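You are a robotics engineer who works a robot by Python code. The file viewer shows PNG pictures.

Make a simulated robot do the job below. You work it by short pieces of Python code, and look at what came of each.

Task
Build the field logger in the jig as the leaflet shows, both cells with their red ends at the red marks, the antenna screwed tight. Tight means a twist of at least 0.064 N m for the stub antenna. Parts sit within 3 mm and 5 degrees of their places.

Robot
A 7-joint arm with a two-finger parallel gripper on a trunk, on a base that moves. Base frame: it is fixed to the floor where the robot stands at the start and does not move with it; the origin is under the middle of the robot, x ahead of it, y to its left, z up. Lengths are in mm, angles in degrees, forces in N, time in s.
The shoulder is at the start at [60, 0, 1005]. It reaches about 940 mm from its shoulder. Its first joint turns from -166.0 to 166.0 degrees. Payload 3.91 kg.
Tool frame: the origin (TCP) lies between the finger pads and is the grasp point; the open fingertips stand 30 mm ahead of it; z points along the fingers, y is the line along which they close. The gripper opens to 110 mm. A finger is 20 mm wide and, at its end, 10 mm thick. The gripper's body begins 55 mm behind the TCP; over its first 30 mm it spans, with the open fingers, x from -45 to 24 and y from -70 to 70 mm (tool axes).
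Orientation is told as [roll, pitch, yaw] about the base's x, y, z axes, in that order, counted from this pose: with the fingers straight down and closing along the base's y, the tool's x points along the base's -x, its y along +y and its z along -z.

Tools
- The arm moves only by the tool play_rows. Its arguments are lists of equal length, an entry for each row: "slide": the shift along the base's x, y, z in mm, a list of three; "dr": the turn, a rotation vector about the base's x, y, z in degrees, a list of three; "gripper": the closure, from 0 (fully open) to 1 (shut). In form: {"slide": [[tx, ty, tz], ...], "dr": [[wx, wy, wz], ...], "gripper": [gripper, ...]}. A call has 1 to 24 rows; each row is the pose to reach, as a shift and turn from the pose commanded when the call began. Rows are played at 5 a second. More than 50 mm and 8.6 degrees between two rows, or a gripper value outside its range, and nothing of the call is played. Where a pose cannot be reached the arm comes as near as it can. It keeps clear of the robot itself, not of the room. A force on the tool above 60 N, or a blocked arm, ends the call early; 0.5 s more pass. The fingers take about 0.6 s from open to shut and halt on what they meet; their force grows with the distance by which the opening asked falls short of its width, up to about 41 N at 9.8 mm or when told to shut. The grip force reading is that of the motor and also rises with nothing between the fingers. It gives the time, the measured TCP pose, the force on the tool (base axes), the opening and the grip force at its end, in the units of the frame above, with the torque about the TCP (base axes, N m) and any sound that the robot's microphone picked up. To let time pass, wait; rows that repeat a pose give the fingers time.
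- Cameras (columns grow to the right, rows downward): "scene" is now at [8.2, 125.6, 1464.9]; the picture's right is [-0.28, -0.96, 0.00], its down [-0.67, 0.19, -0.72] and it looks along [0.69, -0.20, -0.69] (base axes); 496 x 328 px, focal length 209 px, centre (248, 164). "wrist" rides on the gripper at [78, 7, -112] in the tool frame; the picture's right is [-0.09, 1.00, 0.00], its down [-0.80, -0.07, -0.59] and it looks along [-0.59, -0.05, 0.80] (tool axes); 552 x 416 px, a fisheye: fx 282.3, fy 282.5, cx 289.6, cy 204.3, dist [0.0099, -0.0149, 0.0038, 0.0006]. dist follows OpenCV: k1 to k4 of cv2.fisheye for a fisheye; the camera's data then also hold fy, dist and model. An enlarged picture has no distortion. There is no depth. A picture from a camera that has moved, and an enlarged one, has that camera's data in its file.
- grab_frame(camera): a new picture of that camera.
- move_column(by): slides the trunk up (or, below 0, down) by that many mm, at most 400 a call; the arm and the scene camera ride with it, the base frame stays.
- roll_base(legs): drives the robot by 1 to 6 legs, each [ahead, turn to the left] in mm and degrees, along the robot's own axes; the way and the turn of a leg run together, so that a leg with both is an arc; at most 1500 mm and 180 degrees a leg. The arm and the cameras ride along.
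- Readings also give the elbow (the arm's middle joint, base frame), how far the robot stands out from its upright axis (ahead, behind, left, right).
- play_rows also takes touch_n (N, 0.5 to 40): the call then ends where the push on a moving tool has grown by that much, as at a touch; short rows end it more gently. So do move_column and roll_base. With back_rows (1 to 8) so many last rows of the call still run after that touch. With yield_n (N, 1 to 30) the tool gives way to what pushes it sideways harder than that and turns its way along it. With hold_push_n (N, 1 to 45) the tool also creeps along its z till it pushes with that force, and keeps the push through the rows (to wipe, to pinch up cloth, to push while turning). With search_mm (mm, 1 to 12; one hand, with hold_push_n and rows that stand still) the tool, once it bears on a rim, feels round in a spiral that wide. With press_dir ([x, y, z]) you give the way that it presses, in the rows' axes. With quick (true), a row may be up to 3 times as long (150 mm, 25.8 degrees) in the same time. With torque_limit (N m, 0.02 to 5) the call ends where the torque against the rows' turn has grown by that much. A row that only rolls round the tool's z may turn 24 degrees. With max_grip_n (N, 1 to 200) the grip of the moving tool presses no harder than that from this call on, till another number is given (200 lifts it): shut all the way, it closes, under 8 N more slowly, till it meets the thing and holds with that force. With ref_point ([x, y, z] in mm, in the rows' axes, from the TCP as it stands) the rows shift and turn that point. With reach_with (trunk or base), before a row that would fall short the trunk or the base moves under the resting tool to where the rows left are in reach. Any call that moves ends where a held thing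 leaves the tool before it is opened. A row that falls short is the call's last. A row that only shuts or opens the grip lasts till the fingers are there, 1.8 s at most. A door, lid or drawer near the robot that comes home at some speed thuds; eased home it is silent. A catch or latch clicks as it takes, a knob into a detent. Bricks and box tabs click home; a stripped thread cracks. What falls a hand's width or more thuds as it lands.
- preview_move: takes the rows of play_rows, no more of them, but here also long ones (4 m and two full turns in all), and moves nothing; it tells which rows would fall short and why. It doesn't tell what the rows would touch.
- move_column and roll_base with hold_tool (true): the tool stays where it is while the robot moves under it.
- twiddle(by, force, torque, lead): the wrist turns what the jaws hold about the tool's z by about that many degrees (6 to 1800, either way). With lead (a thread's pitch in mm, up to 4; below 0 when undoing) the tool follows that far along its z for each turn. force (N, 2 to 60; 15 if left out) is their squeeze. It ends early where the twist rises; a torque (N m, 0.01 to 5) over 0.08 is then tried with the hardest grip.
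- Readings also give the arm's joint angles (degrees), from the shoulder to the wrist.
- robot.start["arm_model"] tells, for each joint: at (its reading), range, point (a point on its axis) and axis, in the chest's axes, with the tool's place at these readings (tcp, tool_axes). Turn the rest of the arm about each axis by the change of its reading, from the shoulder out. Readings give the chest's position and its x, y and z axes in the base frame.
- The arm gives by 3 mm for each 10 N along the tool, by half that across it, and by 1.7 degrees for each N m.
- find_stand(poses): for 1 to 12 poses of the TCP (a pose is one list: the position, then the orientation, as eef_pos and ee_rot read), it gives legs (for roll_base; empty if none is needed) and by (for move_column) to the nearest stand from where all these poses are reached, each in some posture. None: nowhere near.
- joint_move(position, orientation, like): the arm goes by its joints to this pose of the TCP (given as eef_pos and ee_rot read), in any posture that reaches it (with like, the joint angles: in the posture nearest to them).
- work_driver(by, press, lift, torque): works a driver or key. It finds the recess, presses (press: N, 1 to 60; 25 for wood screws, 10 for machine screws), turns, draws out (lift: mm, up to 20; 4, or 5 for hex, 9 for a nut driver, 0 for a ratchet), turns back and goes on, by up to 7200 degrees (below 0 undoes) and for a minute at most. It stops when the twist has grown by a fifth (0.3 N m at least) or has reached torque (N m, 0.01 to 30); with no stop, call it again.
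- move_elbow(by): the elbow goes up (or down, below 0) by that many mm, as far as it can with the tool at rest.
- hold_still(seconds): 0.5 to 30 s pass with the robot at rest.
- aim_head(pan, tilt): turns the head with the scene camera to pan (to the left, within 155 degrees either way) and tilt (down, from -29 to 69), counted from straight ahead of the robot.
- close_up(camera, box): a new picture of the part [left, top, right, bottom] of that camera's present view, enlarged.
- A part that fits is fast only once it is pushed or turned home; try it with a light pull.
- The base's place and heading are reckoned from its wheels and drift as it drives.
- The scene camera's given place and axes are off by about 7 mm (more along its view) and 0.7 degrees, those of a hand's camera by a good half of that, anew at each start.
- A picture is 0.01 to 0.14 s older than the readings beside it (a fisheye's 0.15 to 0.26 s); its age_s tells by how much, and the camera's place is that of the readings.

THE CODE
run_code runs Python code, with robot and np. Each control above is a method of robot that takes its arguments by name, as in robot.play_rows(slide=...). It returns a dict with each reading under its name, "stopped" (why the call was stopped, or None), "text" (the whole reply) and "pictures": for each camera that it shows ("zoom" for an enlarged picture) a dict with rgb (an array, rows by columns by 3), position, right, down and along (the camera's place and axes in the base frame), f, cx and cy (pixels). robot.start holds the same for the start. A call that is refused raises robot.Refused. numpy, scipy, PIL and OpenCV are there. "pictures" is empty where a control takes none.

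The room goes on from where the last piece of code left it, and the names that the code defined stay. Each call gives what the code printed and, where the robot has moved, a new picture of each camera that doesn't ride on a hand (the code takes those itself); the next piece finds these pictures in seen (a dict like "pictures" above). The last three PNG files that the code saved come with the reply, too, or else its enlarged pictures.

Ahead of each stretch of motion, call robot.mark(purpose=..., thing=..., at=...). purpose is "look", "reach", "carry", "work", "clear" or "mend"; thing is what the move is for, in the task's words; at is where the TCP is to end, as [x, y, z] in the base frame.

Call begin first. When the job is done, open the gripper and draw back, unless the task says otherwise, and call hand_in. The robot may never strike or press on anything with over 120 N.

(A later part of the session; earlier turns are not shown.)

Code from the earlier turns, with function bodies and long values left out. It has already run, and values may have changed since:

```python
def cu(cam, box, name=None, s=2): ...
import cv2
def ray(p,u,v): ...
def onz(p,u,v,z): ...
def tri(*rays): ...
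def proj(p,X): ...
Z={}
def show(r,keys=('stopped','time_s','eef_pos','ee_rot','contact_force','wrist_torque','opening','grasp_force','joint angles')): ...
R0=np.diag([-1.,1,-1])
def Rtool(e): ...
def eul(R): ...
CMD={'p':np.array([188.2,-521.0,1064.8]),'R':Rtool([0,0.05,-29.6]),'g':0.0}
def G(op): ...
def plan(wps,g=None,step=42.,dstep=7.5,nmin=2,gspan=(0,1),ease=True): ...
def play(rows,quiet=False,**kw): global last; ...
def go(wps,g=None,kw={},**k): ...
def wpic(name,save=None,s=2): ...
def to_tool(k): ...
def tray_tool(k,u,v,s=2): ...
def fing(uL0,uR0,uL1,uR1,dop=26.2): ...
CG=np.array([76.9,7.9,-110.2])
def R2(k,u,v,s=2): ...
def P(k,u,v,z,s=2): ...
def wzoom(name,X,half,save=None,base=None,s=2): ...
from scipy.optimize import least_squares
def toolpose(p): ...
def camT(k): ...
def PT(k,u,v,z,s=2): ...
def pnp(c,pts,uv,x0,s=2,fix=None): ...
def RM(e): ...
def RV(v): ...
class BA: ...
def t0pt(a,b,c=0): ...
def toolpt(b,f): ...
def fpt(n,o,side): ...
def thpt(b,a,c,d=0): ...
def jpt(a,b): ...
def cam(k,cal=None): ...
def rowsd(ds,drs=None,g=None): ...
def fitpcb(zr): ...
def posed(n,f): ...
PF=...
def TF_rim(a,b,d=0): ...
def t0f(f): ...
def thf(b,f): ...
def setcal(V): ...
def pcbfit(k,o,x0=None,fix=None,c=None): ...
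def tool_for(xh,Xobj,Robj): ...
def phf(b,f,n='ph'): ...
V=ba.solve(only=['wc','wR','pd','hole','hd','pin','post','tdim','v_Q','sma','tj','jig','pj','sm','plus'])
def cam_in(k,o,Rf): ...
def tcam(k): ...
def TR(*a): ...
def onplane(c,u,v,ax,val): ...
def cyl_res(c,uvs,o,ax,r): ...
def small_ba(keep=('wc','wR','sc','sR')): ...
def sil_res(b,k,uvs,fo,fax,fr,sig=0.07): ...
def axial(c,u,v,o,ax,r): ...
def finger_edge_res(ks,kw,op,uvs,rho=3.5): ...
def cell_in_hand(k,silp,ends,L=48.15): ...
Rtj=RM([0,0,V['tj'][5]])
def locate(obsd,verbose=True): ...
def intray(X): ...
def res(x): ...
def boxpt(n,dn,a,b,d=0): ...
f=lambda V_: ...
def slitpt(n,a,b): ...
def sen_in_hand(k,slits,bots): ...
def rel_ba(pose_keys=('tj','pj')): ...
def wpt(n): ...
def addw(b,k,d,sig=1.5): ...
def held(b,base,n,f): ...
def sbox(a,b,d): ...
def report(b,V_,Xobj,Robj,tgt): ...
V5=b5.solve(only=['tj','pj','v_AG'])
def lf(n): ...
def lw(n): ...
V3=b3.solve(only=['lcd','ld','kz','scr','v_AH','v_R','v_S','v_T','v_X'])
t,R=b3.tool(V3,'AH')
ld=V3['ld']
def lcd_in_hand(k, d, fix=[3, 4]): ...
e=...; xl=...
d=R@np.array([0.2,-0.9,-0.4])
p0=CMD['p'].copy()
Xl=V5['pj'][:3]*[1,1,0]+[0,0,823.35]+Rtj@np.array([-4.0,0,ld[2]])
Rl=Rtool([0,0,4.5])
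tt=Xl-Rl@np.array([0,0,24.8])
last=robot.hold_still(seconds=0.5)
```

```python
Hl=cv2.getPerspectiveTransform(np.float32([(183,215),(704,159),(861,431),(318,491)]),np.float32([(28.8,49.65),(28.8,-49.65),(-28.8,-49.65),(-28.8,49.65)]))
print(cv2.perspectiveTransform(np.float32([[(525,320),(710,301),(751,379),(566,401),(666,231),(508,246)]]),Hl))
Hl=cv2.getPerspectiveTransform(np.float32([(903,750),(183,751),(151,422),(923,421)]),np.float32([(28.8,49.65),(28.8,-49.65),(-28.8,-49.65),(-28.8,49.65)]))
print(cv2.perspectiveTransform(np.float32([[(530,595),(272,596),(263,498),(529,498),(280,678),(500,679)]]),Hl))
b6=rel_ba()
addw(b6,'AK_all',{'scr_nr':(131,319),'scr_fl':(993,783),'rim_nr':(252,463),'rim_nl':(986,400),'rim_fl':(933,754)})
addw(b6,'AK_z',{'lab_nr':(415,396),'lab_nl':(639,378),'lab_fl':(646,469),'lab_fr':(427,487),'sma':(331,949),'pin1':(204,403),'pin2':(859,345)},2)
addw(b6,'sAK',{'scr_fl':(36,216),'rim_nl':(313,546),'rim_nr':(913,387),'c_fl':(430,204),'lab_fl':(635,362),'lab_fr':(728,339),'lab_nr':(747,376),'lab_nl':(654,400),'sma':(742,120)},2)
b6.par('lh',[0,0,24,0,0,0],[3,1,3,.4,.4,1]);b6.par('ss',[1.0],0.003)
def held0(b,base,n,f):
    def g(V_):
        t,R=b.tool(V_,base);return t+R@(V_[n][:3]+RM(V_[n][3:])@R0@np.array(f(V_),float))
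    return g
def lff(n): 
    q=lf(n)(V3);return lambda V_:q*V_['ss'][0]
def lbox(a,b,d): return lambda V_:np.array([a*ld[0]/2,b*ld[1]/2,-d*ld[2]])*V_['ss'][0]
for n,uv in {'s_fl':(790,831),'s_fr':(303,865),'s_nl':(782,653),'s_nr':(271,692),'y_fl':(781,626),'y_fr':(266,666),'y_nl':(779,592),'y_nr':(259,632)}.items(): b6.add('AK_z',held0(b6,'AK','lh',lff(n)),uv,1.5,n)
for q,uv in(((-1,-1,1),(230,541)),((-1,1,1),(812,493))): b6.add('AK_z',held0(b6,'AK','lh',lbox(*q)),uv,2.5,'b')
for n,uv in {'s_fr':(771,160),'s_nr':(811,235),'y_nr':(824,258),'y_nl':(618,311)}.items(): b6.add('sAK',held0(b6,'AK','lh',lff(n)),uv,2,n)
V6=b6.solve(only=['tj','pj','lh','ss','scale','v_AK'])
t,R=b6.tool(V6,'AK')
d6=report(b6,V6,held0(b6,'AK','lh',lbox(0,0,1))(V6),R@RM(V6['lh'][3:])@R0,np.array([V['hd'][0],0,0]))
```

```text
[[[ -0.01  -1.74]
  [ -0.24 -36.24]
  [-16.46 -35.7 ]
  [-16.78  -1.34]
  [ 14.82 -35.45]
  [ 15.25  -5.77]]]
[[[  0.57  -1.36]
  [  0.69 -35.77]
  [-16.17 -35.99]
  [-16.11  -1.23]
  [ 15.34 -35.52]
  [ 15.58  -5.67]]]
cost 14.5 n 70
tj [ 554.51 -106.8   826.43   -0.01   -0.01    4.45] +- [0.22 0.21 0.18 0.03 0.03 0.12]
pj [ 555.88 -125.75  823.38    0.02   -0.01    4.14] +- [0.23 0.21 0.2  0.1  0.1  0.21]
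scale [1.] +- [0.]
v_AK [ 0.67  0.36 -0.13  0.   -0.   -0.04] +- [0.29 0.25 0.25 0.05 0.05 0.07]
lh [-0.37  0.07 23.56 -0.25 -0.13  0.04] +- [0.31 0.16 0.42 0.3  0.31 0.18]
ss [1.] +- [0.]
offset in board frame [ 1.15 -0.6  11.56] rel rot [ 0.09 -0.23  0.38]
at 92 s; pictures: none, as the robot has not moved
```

```python
Z['L6']=cu('scene',[136,152,168,178],'a.png')
Z['L7']=cu('scene',[161,146,187,168],'b.png')
Z['L9']=cu('scene',[230,128,256,148],'c.png')
print(Z['L6']['f'])
```

```text
2640.7
at 92 s; pictures: a.png, b.png, c.png
```

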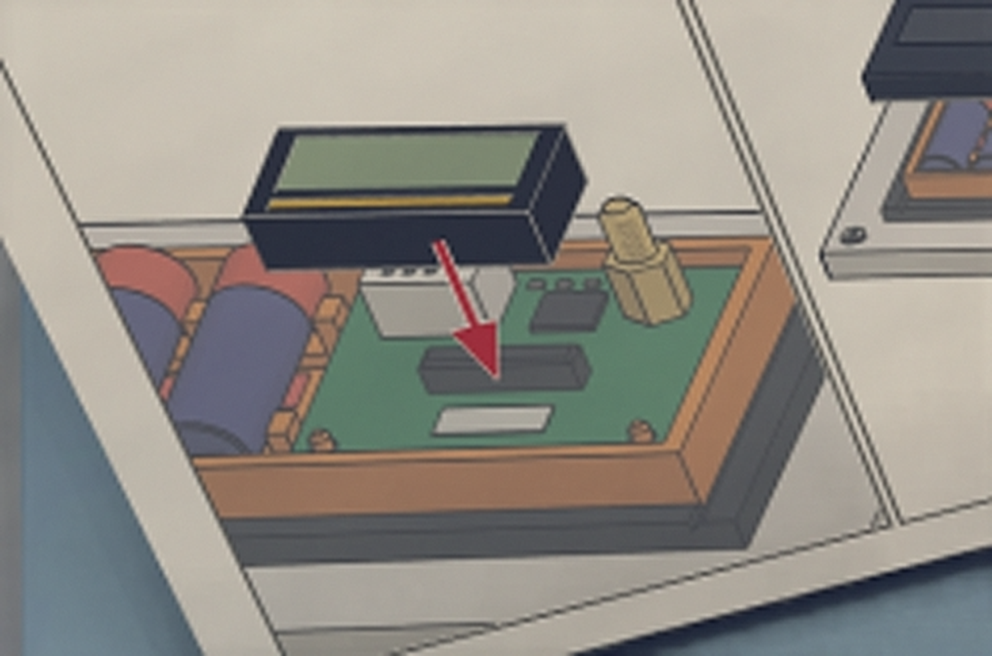

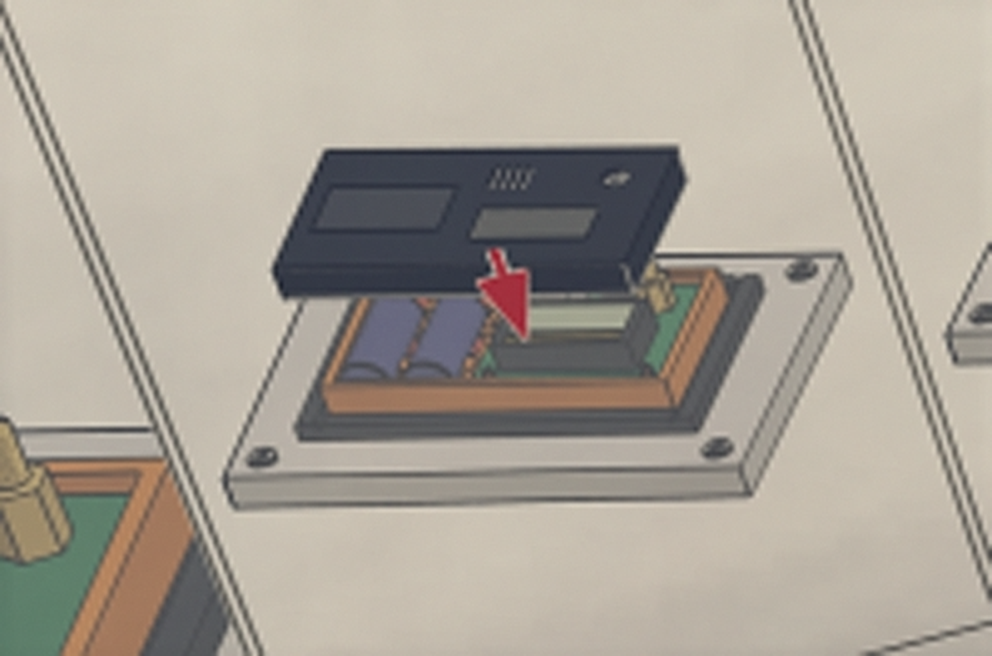

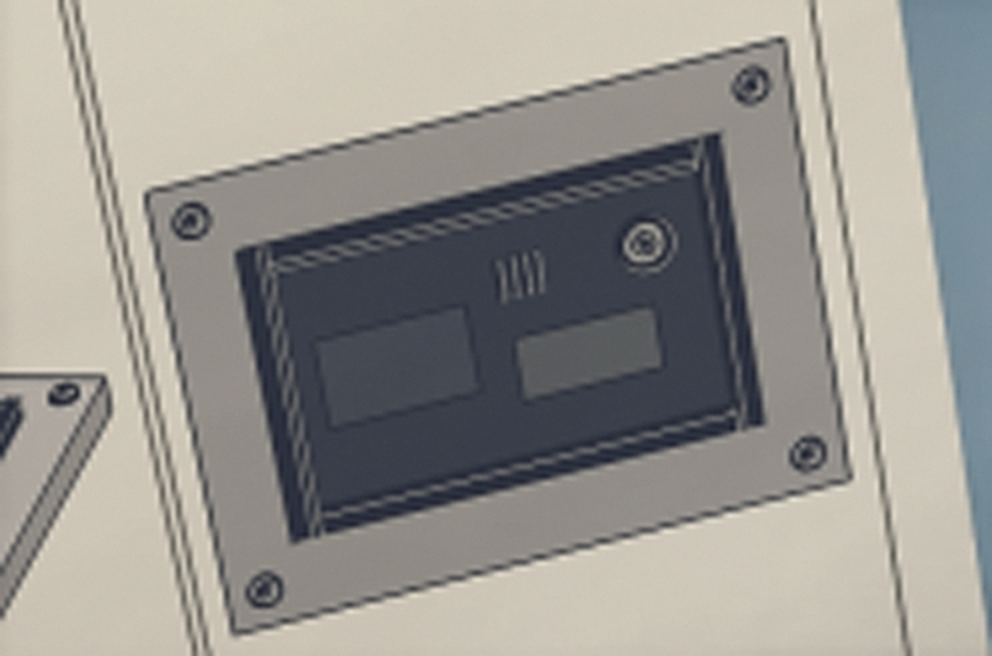

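```python
def fitdraw(known,disp,freez,persp=True):
    X=np.array([k[0] for k in known],float);U=np.array([k[1] for k in known],float)
    A=np.linalg.lstsq(np.c_[X,np.ones(len(X))],U,rcond=None)[0]
    def pr(x,P_):
        P_=np.c_[P_,np.ones(len(P_))];return (P_@x[:8].reshape(4,2))/(1+P_[:,:3]@x[8:11]*1e-3)[:,None]
    D=np.array([[a*ld[0]/2,b*ld[1]/2,(1-d)*ld[2]] for (a,b,d),_ in disp]);DU=np.array([u for _,u in disp],float)
    def res(x): return np.r_[(pr(x,X)-U).ravel(),(pr(x,D+x[11:14])-DU).ravel(),x[8:11]*(1 if persp else 1e3),x[12]*20,x[13]*(0 if freez else 20)]
    o=least_squares(res,np.r_[A.ravel(),0,0,0,-4,0,20 if freez else 0],loss='soft_l1',f_scale=2)
    s=np.sqrt(np.diag(np.linalg.pinv(o.jac.T@o.jac)))*1.5
    print(o.x[11:],'+-',s[11:],'rms',np.sqrt(np.mean(o.fun**2)).round(2),o.x[8:11]);return lambda P_:pr(o.x,np.array(P_,float))
g=lambda n:np.array(PF[n](V),float)
k6=[(g('lab_fl'),(443,409)),(g('lab_fr'),(554,406)),(g('lab_nr'),(544,430)),(g('lab_nl'),(433,435)),(g('hd_nlb'),(430,393)),(g('hd_nrb'),(581,388)),(g('hd_frb'),(590,370)),
 (g('sma'),(620,205)),(g('h_l')+[0,0,2.2],(320,434)),(g('h_r')+[0,0,2.2],(639,426)),((-28.8,-31.25,3.1),(680,450)),((28.8,-31.25,3.1),(768,239)),
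 ((15-6.9,13+7.95,0),(385,339)),((15-6.9,13+7.95,10.6),(361,285)),((15-6.9,13-7.95,10.6),(474,283)),(g('chip_nl'),(529,320)),(g('chip_nr'),(596,319)),(g('chip_fr'),(607,290)),(g('chip_fl'),(544,291))]
d6_=[((1,1,0),(279,127)),((1,-1,0),(564,123)),((-1,-1,0),(529,210)),((-1,1,0),(244,217)),((-1,1,1),(267,270)),((-1,-1,1),(552,262)),((1,-1,1),(587,180))]
f6=fitdraw(k6,d6_,True);print(f6([[-4,0,0],[-8,0,0],[-4,0,3],[-8,0,3]]))
T=lambda x,y,z:(x,y+18.4,z+3.1)
k7=[(T(-45.85,65.7,-13),(262,457)),(T(-45.85,-65.7,-13),(716,448)),(T(45.85,-65.7,-13),(801,270)),(T(-28.8,49.65,0),(322,385)),(T(-28.8,-49.65,0),(664,378)),(T(28.8,-49.65,0),(718,268)),
 (T(-52.8,72.8,-14),(223,475)),(T(-52.8,-72.8,-14),(740,464)),(T(52.8,-72.8,-14),(839,252)),(T(-52.8,72.8,-26),(234,510)),(T(-52.8,-72.8,-26),(751,496)),(T(52.8,-72.8,-26),(853,286))]
d7_=[((-1,-1,0),(630,342)),((-1,1,0),(492,345)),((-1,-1,1),(640,370)),((-1,1,1),(501,373))]
f7=fitdraw(k7,d7_,False)
```

```text
[-9.88 -0.   36.65] +- [1.08 0.07 0.88] rms 1.77 [-0.04 -0.56 -0.76]
[[511.02 379.88]
 [504.7  395.19]
 [505.17 365.54]
 [498.84 380.89]]
[-8.37 -0.01 -0.01] +- [0.64 0.08 0.08] rms 1.67 [-0.1  -0.15  1.14]
at 92 s; pictures: none, as the robot has not moved
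```

```python
lat=Rtj@np.array([-5.15,0.6,0])
play(rowsd([lat*f+[0,0,-z] for f,z in((0.4,0.5),(0.85,2),(1,3.2),(1,3.2),(1,3.2),(1,3.2))],[[0,0,-0.3]]*6))
wpic('AL');wzoom('AL_all',[300,160],110,'a.png');wzoom('AL_z',[290,160],60,'b.png')
Z['sAL']=cu('scene',[276,152,312,182],'c.png')
```

```text
{'stopped': None, 'time_s': 92.8, 'eef_pos': [547.2, -125.9, 864.4], 'ee_rot': [-0.1, -0.2, 4.5], 'contact_force': [-0.3, -0.4, -0.9], 'wrist_torque': [-0.01, 0.0, 0.02], 'opening': 38.8, 'grasp_force': 34.5, 'joint angles': [-33.9, 18.2, -15.3, 132.5, 9.4, 30.0, -23.0]}
  > mean force: [-0.06, -0.25, -0.2]
  > joints allow a turn about the tool's z of: [250.0, -220.0]
  cmd [ 546.39 -125.63  867.52] [0.  0.  4.2]
at 93 s; pictures: scene, a.png, b.png, c.png
```

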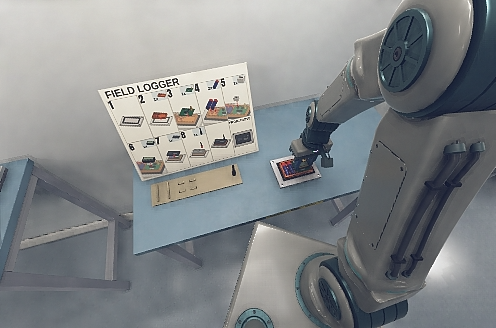

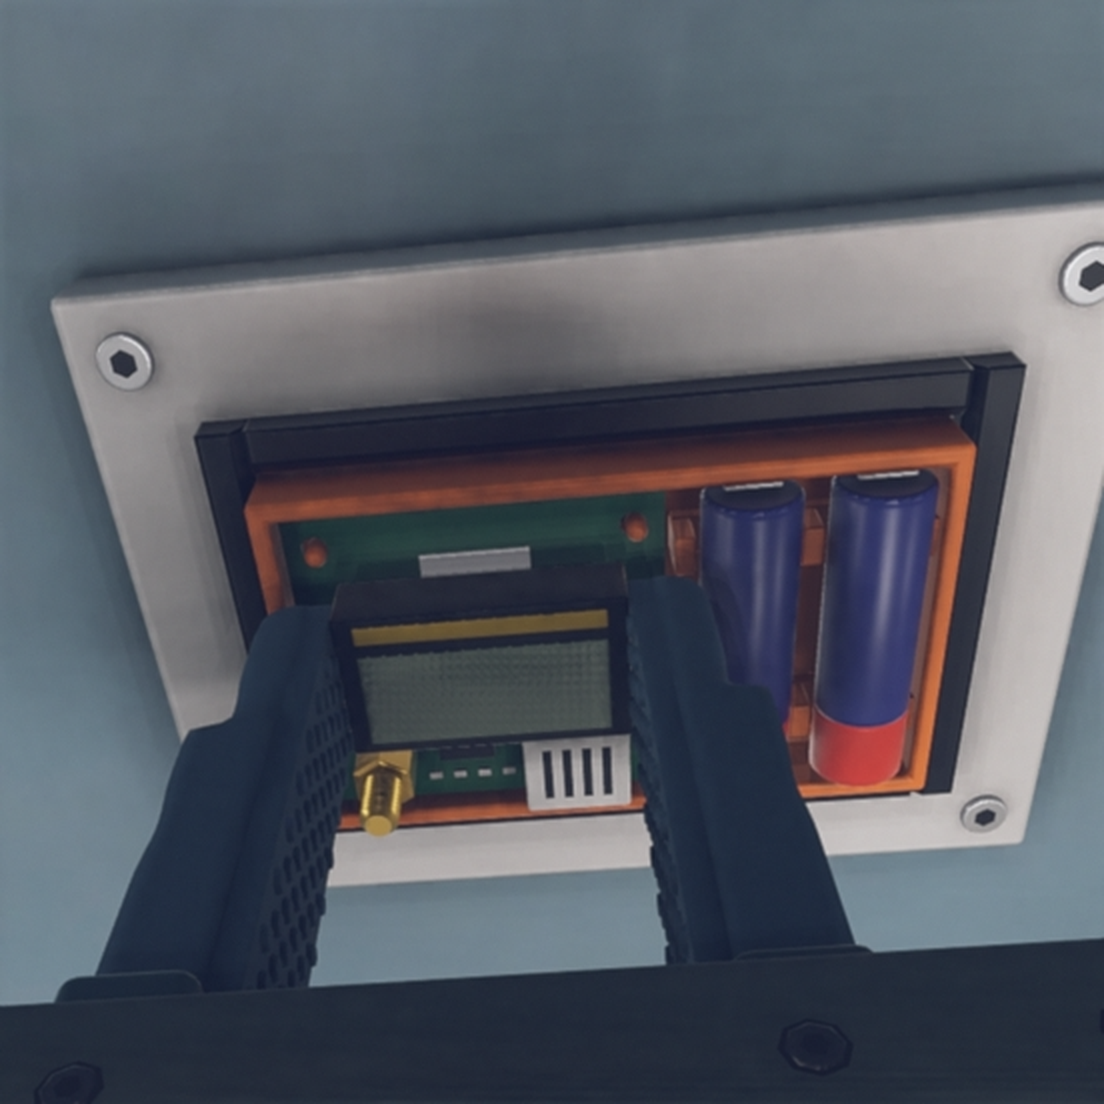

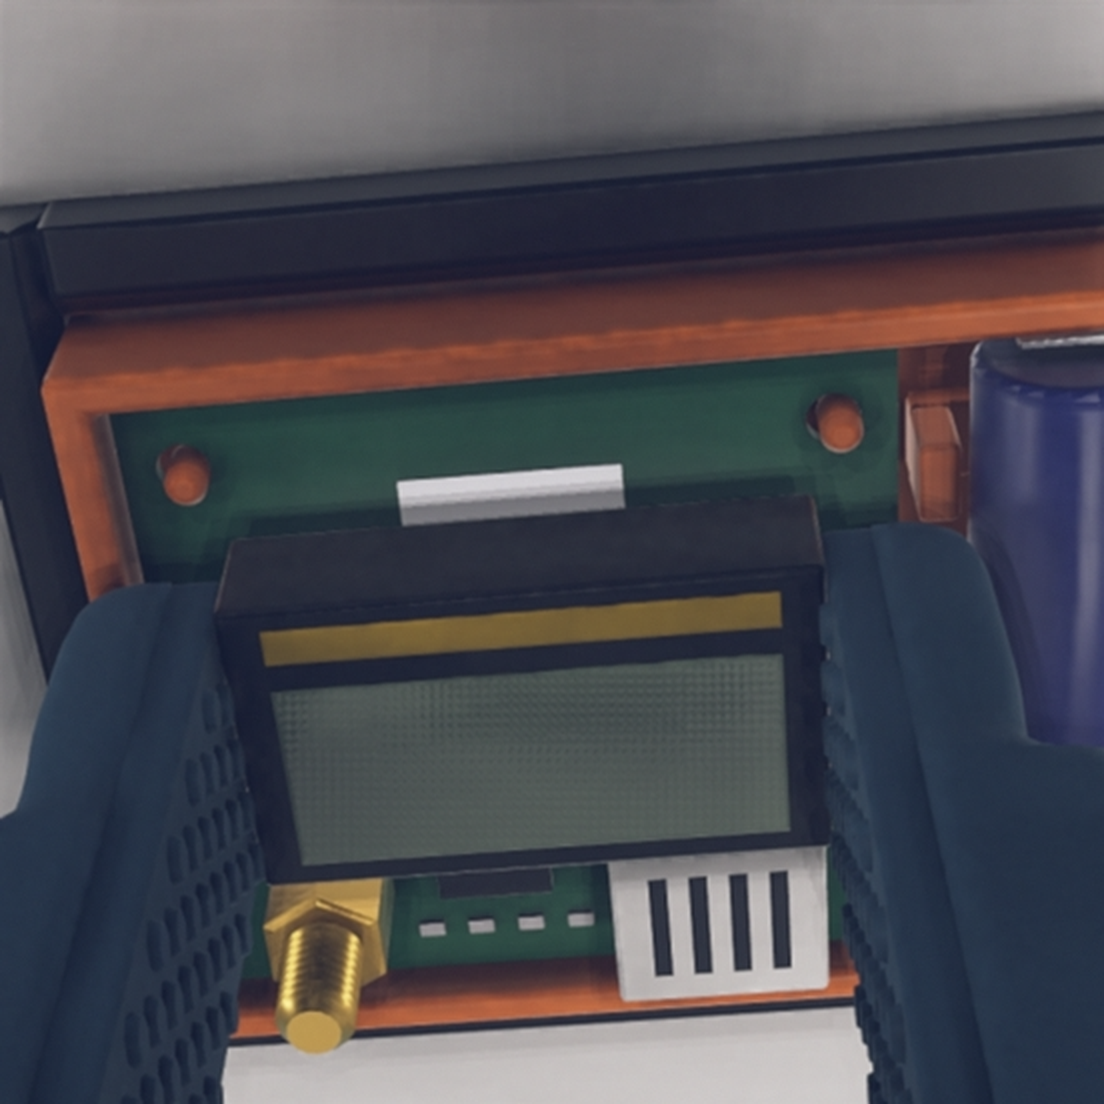

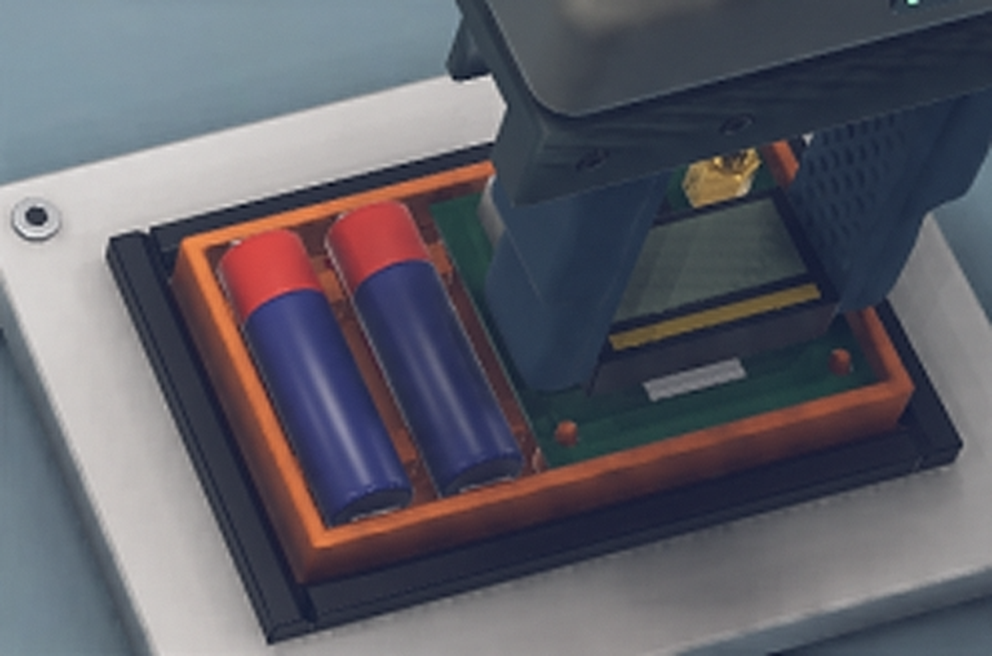

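```python
addw(b6,'AL_all',{'scr_nr':(123,363),'scr_fl':(986,817),'scr_nl':(1093,275),'rim_nr':(245,510),'rim_nl':(975,445),'rim_fl':(924,790)})
addw(b6,'AL_z',{'lab_nr':(397,482),'lab_nl':(621,464),'sma':(315,1031),'pin1':(187,489),'pin2':(840,432),'w0':(432,929),'w1':(481,926),'w2':(532,922),'w3':(581,919),'chip_fr':(441,898),'chip_fl':(552,891)},2)
addw(b6,'sAL',{'scr_fl':(36,216),'rim_nl':(313,546),'rim_nr':(913,387),'c_fl':(430,204),'lab_nr':(747,376),'lab_nl':(654,400)},2)
for n,uv in {'s_fr':(768,197),'s_nr':(808,272),'y_nr':(822,296),'y_nl':(615,349)}.items(): b6.add('sAL',held0(b6,'AL','lh',lff(n)),uv,2,n)
b6.P['v_AL'][2][:3]=[1,1,0.6]
V6=b6.solve(only=['tj','pj','lh','ss','scale','v_AK','v_AL'])
t,R=b6.tool(V6,'AL')
d6=report(b6,V6,held0(b6,'AL','lh',lbox(0,0,1))(V6),R@RM(V6['lh'][3:])@R0,np.array([-8.0,0,0]))
```

```text
cost 22.2 n 124
tj [ 554.53 -106.8   826.39   -0.01   -0.01    4.5 ] +- [0.2  0.19 0.18 0.03 0.03 0.09]
pj [ 555.85 -125.78  823.41    0.01   -0.03    4.15] +- [0.21 0.19 0.2  0.1  0.09 0.13]
scale [1.] +- [0.]
v_AK [ 0.7   0.33 -0.14  0.   -0.   -0.02] +- [0.28 0.24 0.23 0.05 0.05 0.06]
lh [-0.33  0.07 23.52 -0.3  -0.1   0.01] +- [0.29 0.16 0.37 0.29 0.31 0.18]
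ss [1.] +- [0.]
v_AL [ 0.11  0.35  0.18 -0.    0.02 -0.04] +- [0.28 0.24 0.27 0.05 0.05 0.06]
offset in board frame [0.3  1.08 8.17] rel rot [ 0.17 -0.24  0.38]
at 93 s; pictures: none, as the robot has not moved
```

```python
robot.mark(purpose='work',thing='display',at=[547,-126.5,857])
lat=Rtj@np.array([-0.3,-0.9,0])
zs=[0.4,1.4,2.7,4.0,5.3,6.6,7.9,9.2,10.5,11.8,13.1,14.4]
z0=last['eef_pos'][2]
r=play(rowsd([lat+[0,0,-z] for z in zs],[[0,0,-0.3]]*len(zs)),touch_n=16)
print('went',z0-r['eef_pos'][2])
wpic('AM');wzoom('AM_z',[290,160],60,'b.png')
Z['sAM']=cu('scene',[276,152,312,182],'c.png')
```

```text
(CMD reset to the reading)
{'stopped': "stopped in row 12: the force on the tool changed by as much as was asked; the commanded pose now lies on the row's line, as far along as the tool got", 'time_s': 96.0, 'eef_pos': [547.2, -126.1, 859.5], 'ee_rot': [-0.1, 0.0, 4.0], 'contact_force': [0.4, 0.8, 2.3], 'wrist_torque': [-0.03, 0.01, -0.03], 'opening': 38.8, 'grasp_force': 34.6, 'joint angles': [-33.5, 19.2, -14.8, 132.8, 9.9, 28.8, -23.0]}
  > joints allow a turn about the tool's z of: [250.0, -220.0]
  > heard: snap
  > stopped in row 12: the force on the tool changed by as much as was asked; the commanded pose now lies on the row's line, as far along as the tool got
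  cmd [ 547.2 -126.1  859.5] [-0.1  0.   4. ]
went 4.899999999999977
at 96 s; pictures: scene, b.png, c.png
```

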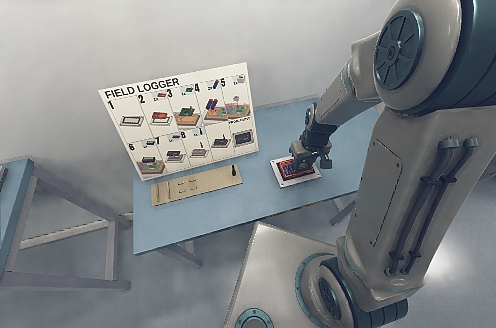

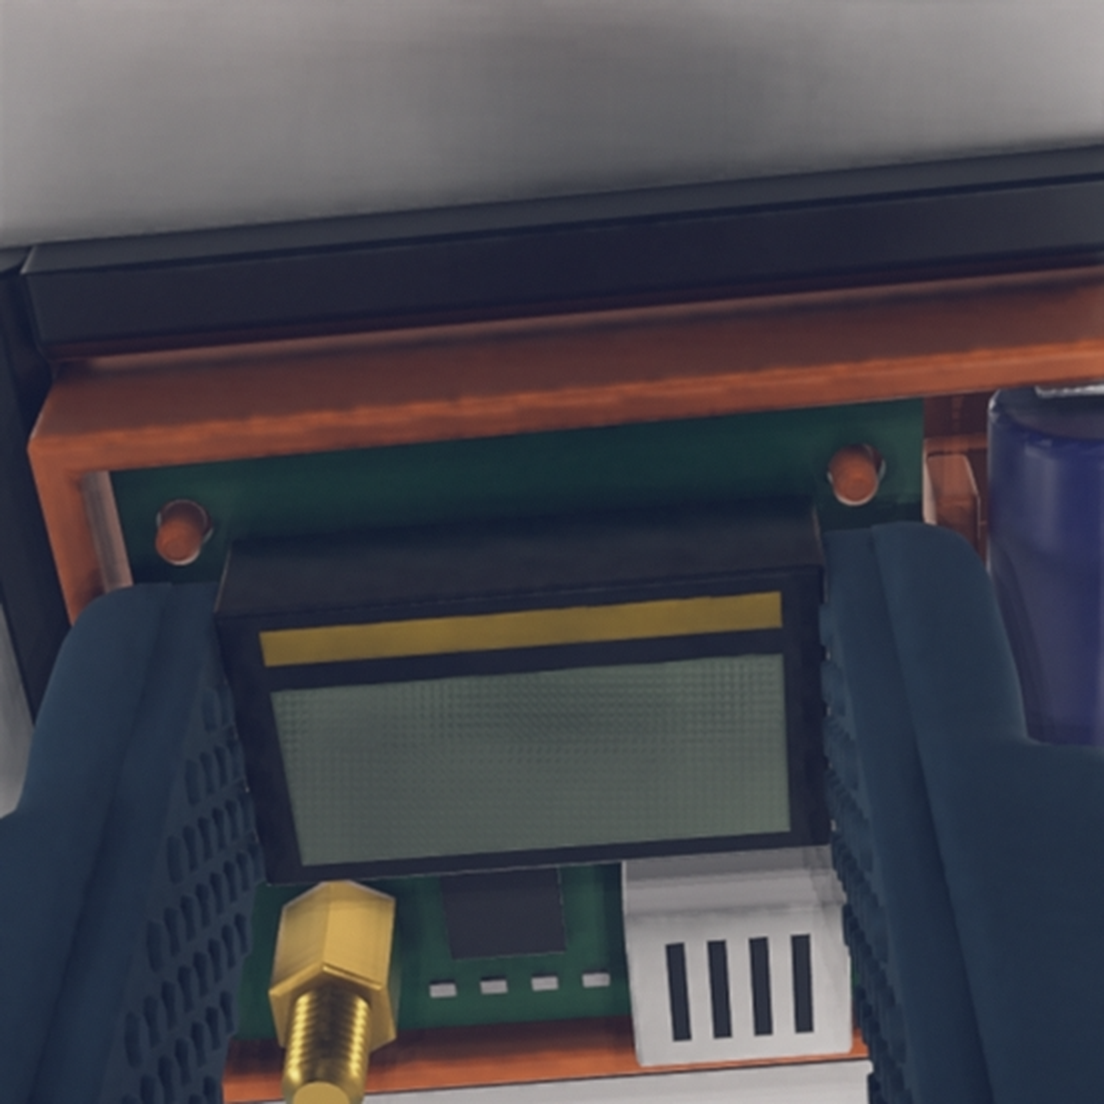

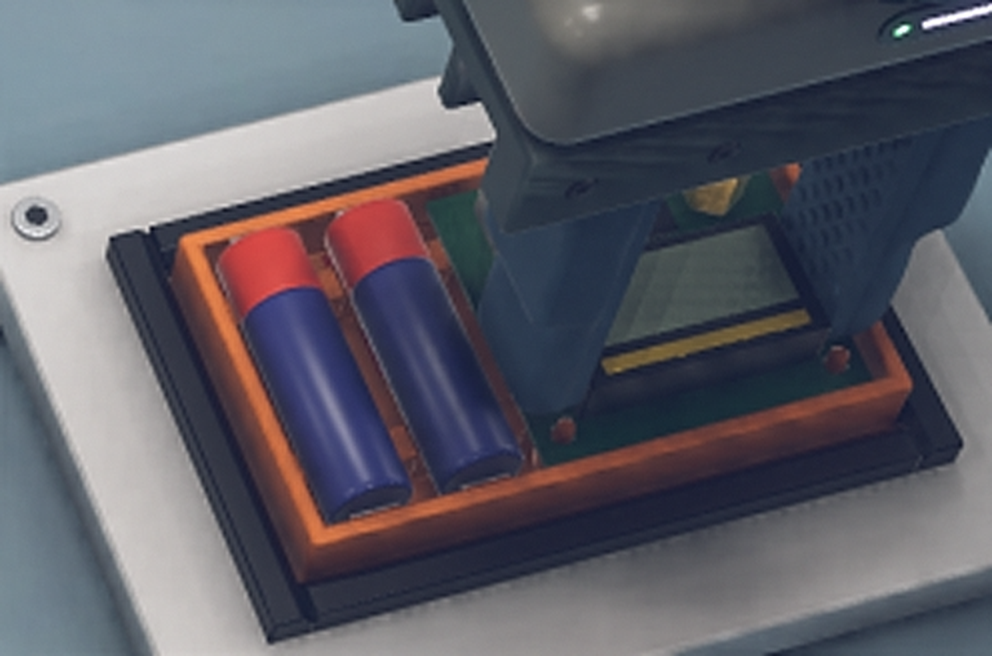

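```python
oM={'w0':(442,990),'w1':(494,986),'w2':(544,983),'w3':(596,980),'chip_fr':(452,959),'chip_fl':(566,951),'h_r':(183,527),'h_l':(856,470)}
pts=[R0@np.array(PF[n](V),float) for n in oM]
print('board in tool',pnp(camT('AM_z'),pts,list(oM.values()),[-8,0,34,0,0,0],fix=[3,4]),'display',V6['lh'][:3],'bottom z',V6['lh'][2]+ld[2])
print(toolpose(Z['AM'])[0], np.array(Z['AM']['position'])-Rtool([0,0,4])@CG)
```

```text
board in tool (array([-8.2 ,  0.01, 34.35,  0.  ,  0.  ,  0.07]), array([ 1.6,  0.5,  0. ,  1. ,  0.6,  0.4, -0.7, -0.1, -1.3, -0.8,  0.5,
       -1. , -0.4, -0.7, -0.3,  0.7])) display [-0.33  0.07 23.52] bottom z 34.09321329917468
[ 547.13 -126.14  859.32] [ 546.66 -126.22  858.6 ]
at 96 s; pictures: none, as the robot has not moved
```

```python
robot.mark(purpose='clear',thing='display',at=[547,-126,885])
play(rowsd([[0,0,-2.2]]*4+[[0,0,5],[0,0,22]],g=[G(30),G(30),G(43.5),G(43.5),G(43.5),G(43.5)]))
b7=small_ba()
b7.par('lid',[500,-425,814,-5]);b7.par('dd',[57.6,99.3,14],[0.3,0.3,3]);b7.extra.append(lambda V_:[(V_['lid'][2]-V_['dd'][2]-800.6)/0.7])
for q,uv in {(1,1,0):(183,215),(1,-1,0):(704,159),(-1,-1,0):(861,431),(-1,1,0):(318,491),(1,1,1):(150,254),(-1,-1,1):(825,463),(-1,1,1):(282,523)}.items(): b7.add('s1_lid',boxpt('lid','dd',*q),uv,2)
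V7=b7.solve(only=['lid','dd'])
wpic('AN');wzoom('AN_all',[300,140],110,'a.png')
Z['sAN']=cu('scene',[276,152,312,182],'c.png')
```

```text
{'stopped': None, 'time_s': 97.8, 'eef_pos': [546.0, -124.3, 881.2], 'ee_rot': [-0.1, -0.1, 4.0], 'contact_force': [-0.6, -0.3, -0.2], 'wrist_torque': [0.02, 0.0, 0.0], 'opening': 43.9, 'grasp_force': 0.0, 'joint angles': [-34.4, 16.0, -15.8, 132.2, 7.9, 32.4, -21.2]}
  > joints allow a turn about the tool's z of: [250.0, -220.0]
  cmd [ 547.2 -126.1  881.5] [-0.1  0.   4. ]
cost 6.2 n 14
lid [ 506.81 -425.63  812.27   -4.97] +- [1.5  1.57 0.76 0.18]
dd [57.33 99.41 11.71] +- [0.23 0.24 0.4 ]
at 98 s; pictures: scene, a.png, c.png
```

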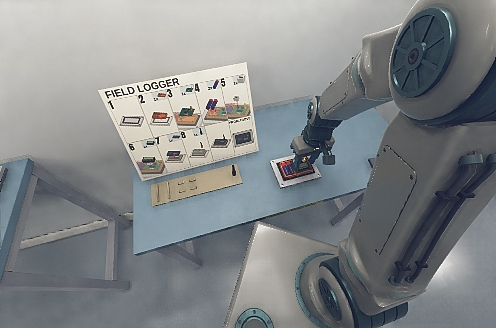

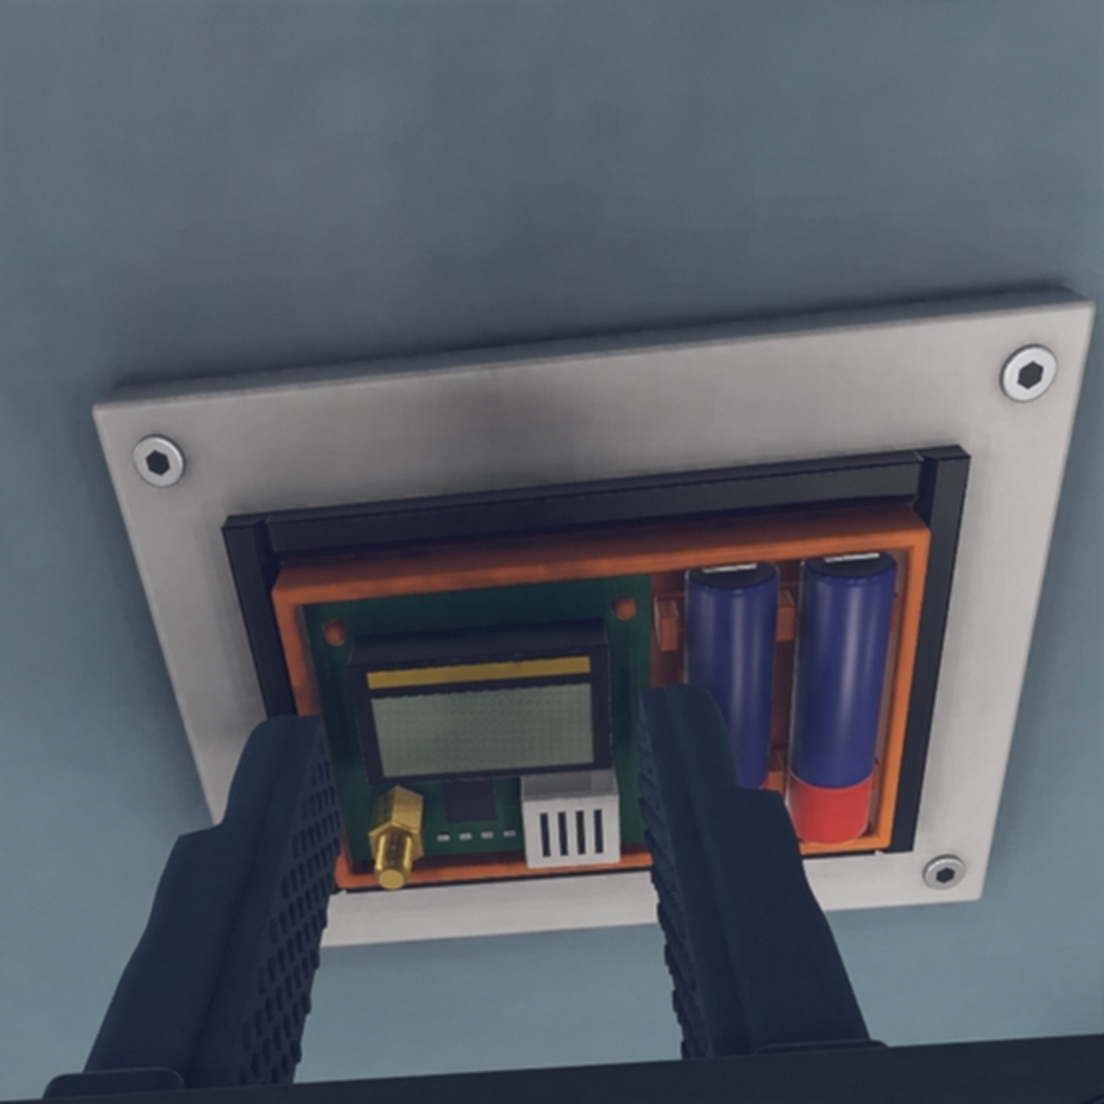

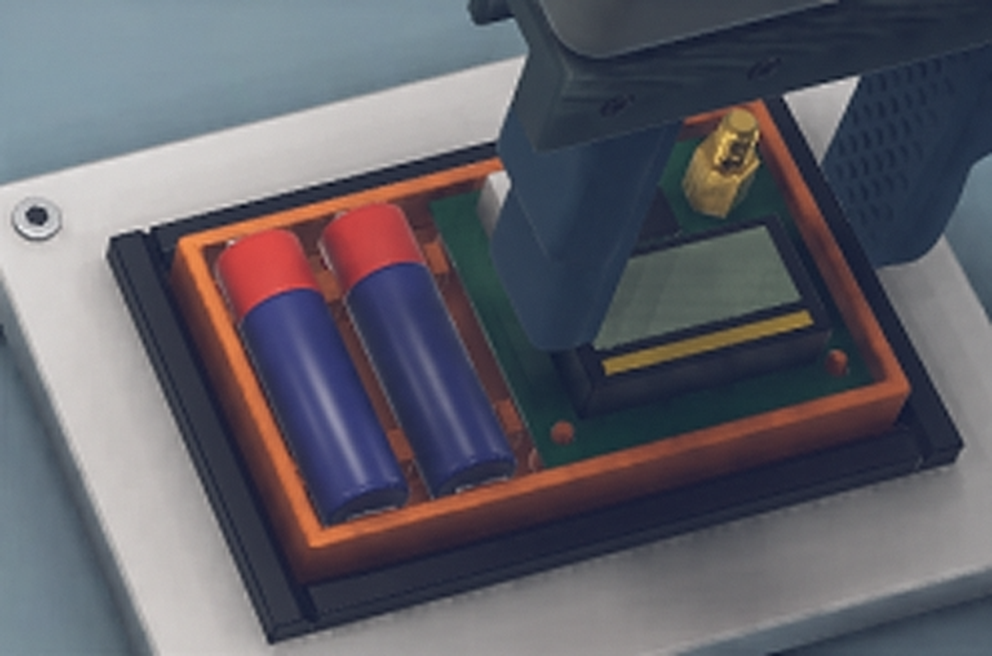

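```python
wzoom('AN_c',posed('tj',lambda V_:[0,28,0])(V),52,'b.png')
b8=rel_ba();b8.P['pj'][2][2:5]=[2,1,1];b8.extra=b8.extra[:0]
addw(b8,'AN_all',{'scr_nr':(157,462),'scr_fl':(946,875),'scr_nl':(1030,374),'rim_nr':(271,592),'rim_nl':(930,532),'rim_fl':(890,847),'rim_fr':(340,889),'sma':(391,879),'w0':(443,838),'w1':(466,836),'w2':(487,834),'w3':(510,833),'h_r':(336,630),'h_l':(623,606)})
addw(b8,'sAN',{'scr_fl':(36,216),'rim_nl':(310,546),'rim_nr':(909,387),'c_fl':(430,201),'sma':(741,120)},2)
V8=b8.solve(only=['tj','pj','v_AN'])
```

```text
cost 13.6 n 38
tj [ 554.88 -106.21  826.64   -0.01   -0.      4.39] +- [0.24 0.23 0.27 0.03 0.03 0.12]
pj [ 556.   -125.44  823.86    0.05   -0.2     3.59] +- [0.37 0.23 0.6  0.57 0.5  0.28]
v_AN [-0.09  0.23 -0.75 -0.    0.   -0.02] +- [0.29 0.26 0.37 0.05 0.05 0.06]
at 98 s; pictures: b.png
```

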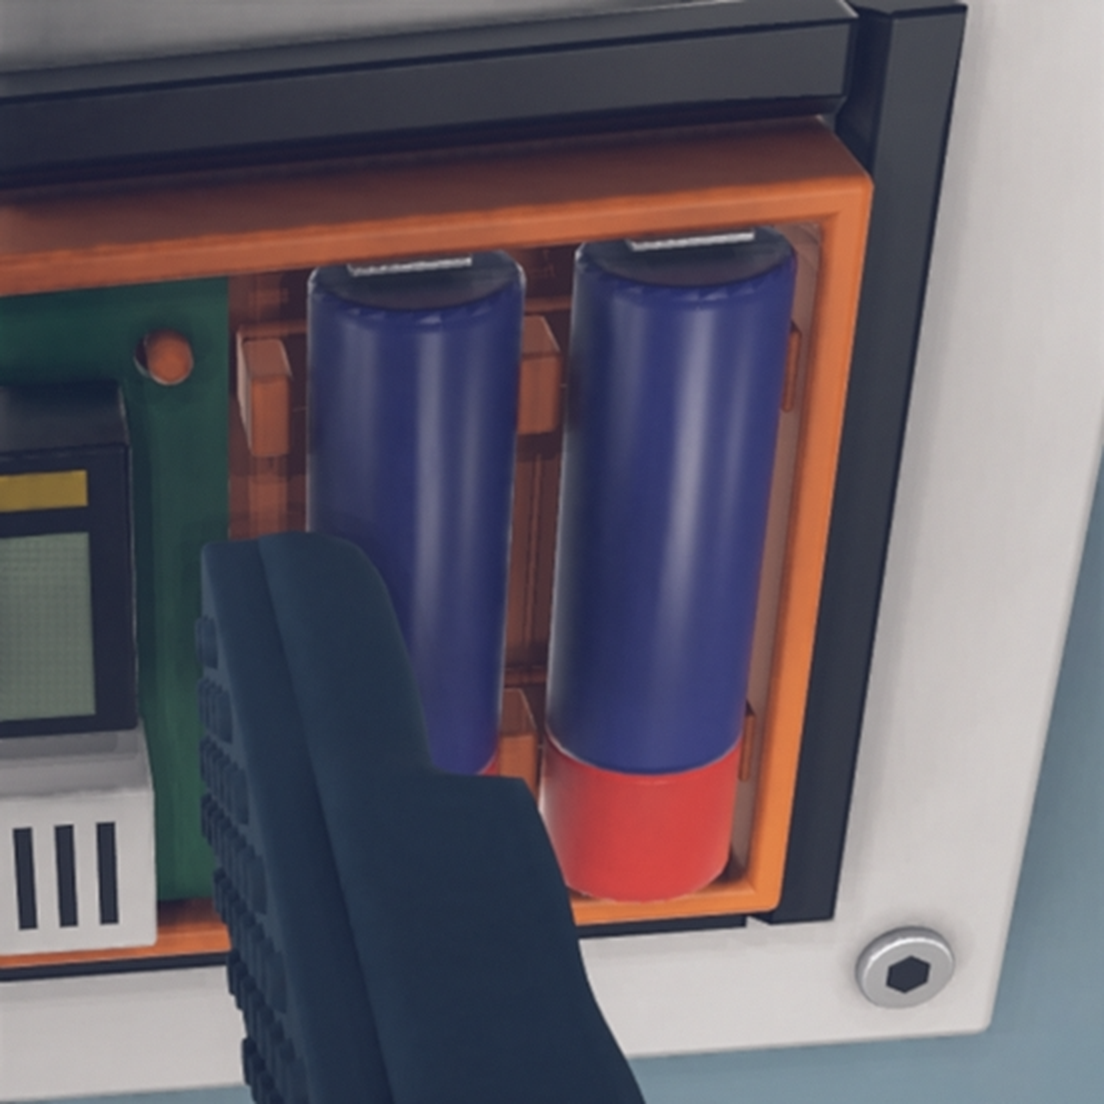

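```python
robot.mark(purpose='reach',thing='lid',at=[507,-425,836])
go([([540,-170,900],[0,0,2]),([512,-380,890],[0,0,-4]),([506.8,-425.6,862],[0,0,-5])],g=0.0,gspan=(0.1,0.6))
last=robot.hold_still(seconds=0.5)
wpic('AO','a.png');wzoom('AO_l',[506.8,-425.6,810],100,'b.png')
Z['sAO']=cu('scene',[276,152,318,186],'c.png')
```

```text
{'stopped': None, 'time_s': 100.2, 'eef_pos': [508.3, -424.9, 861.1], 'ee_rot': [-0.2, 0.0, -4.8], 'contact_force': [0.2, -0.1, -0.2], 'wrist_torque': [-0.01, 0.0, -0.03], 'opening': 109.6, 'grasp_force': 0.1, 'joint angles': [2.6, 32.0, -20.8, 110.2, 16.7, 40.5, -58.2]}
  > joints allow a turn about the tool's z of: [270.0, -180.0]
  cmd [ 506.8 -425.6  862. ] [-0. -0. -5.]
at 101 s; pictures: scene, a.png, b.png, c.png
```

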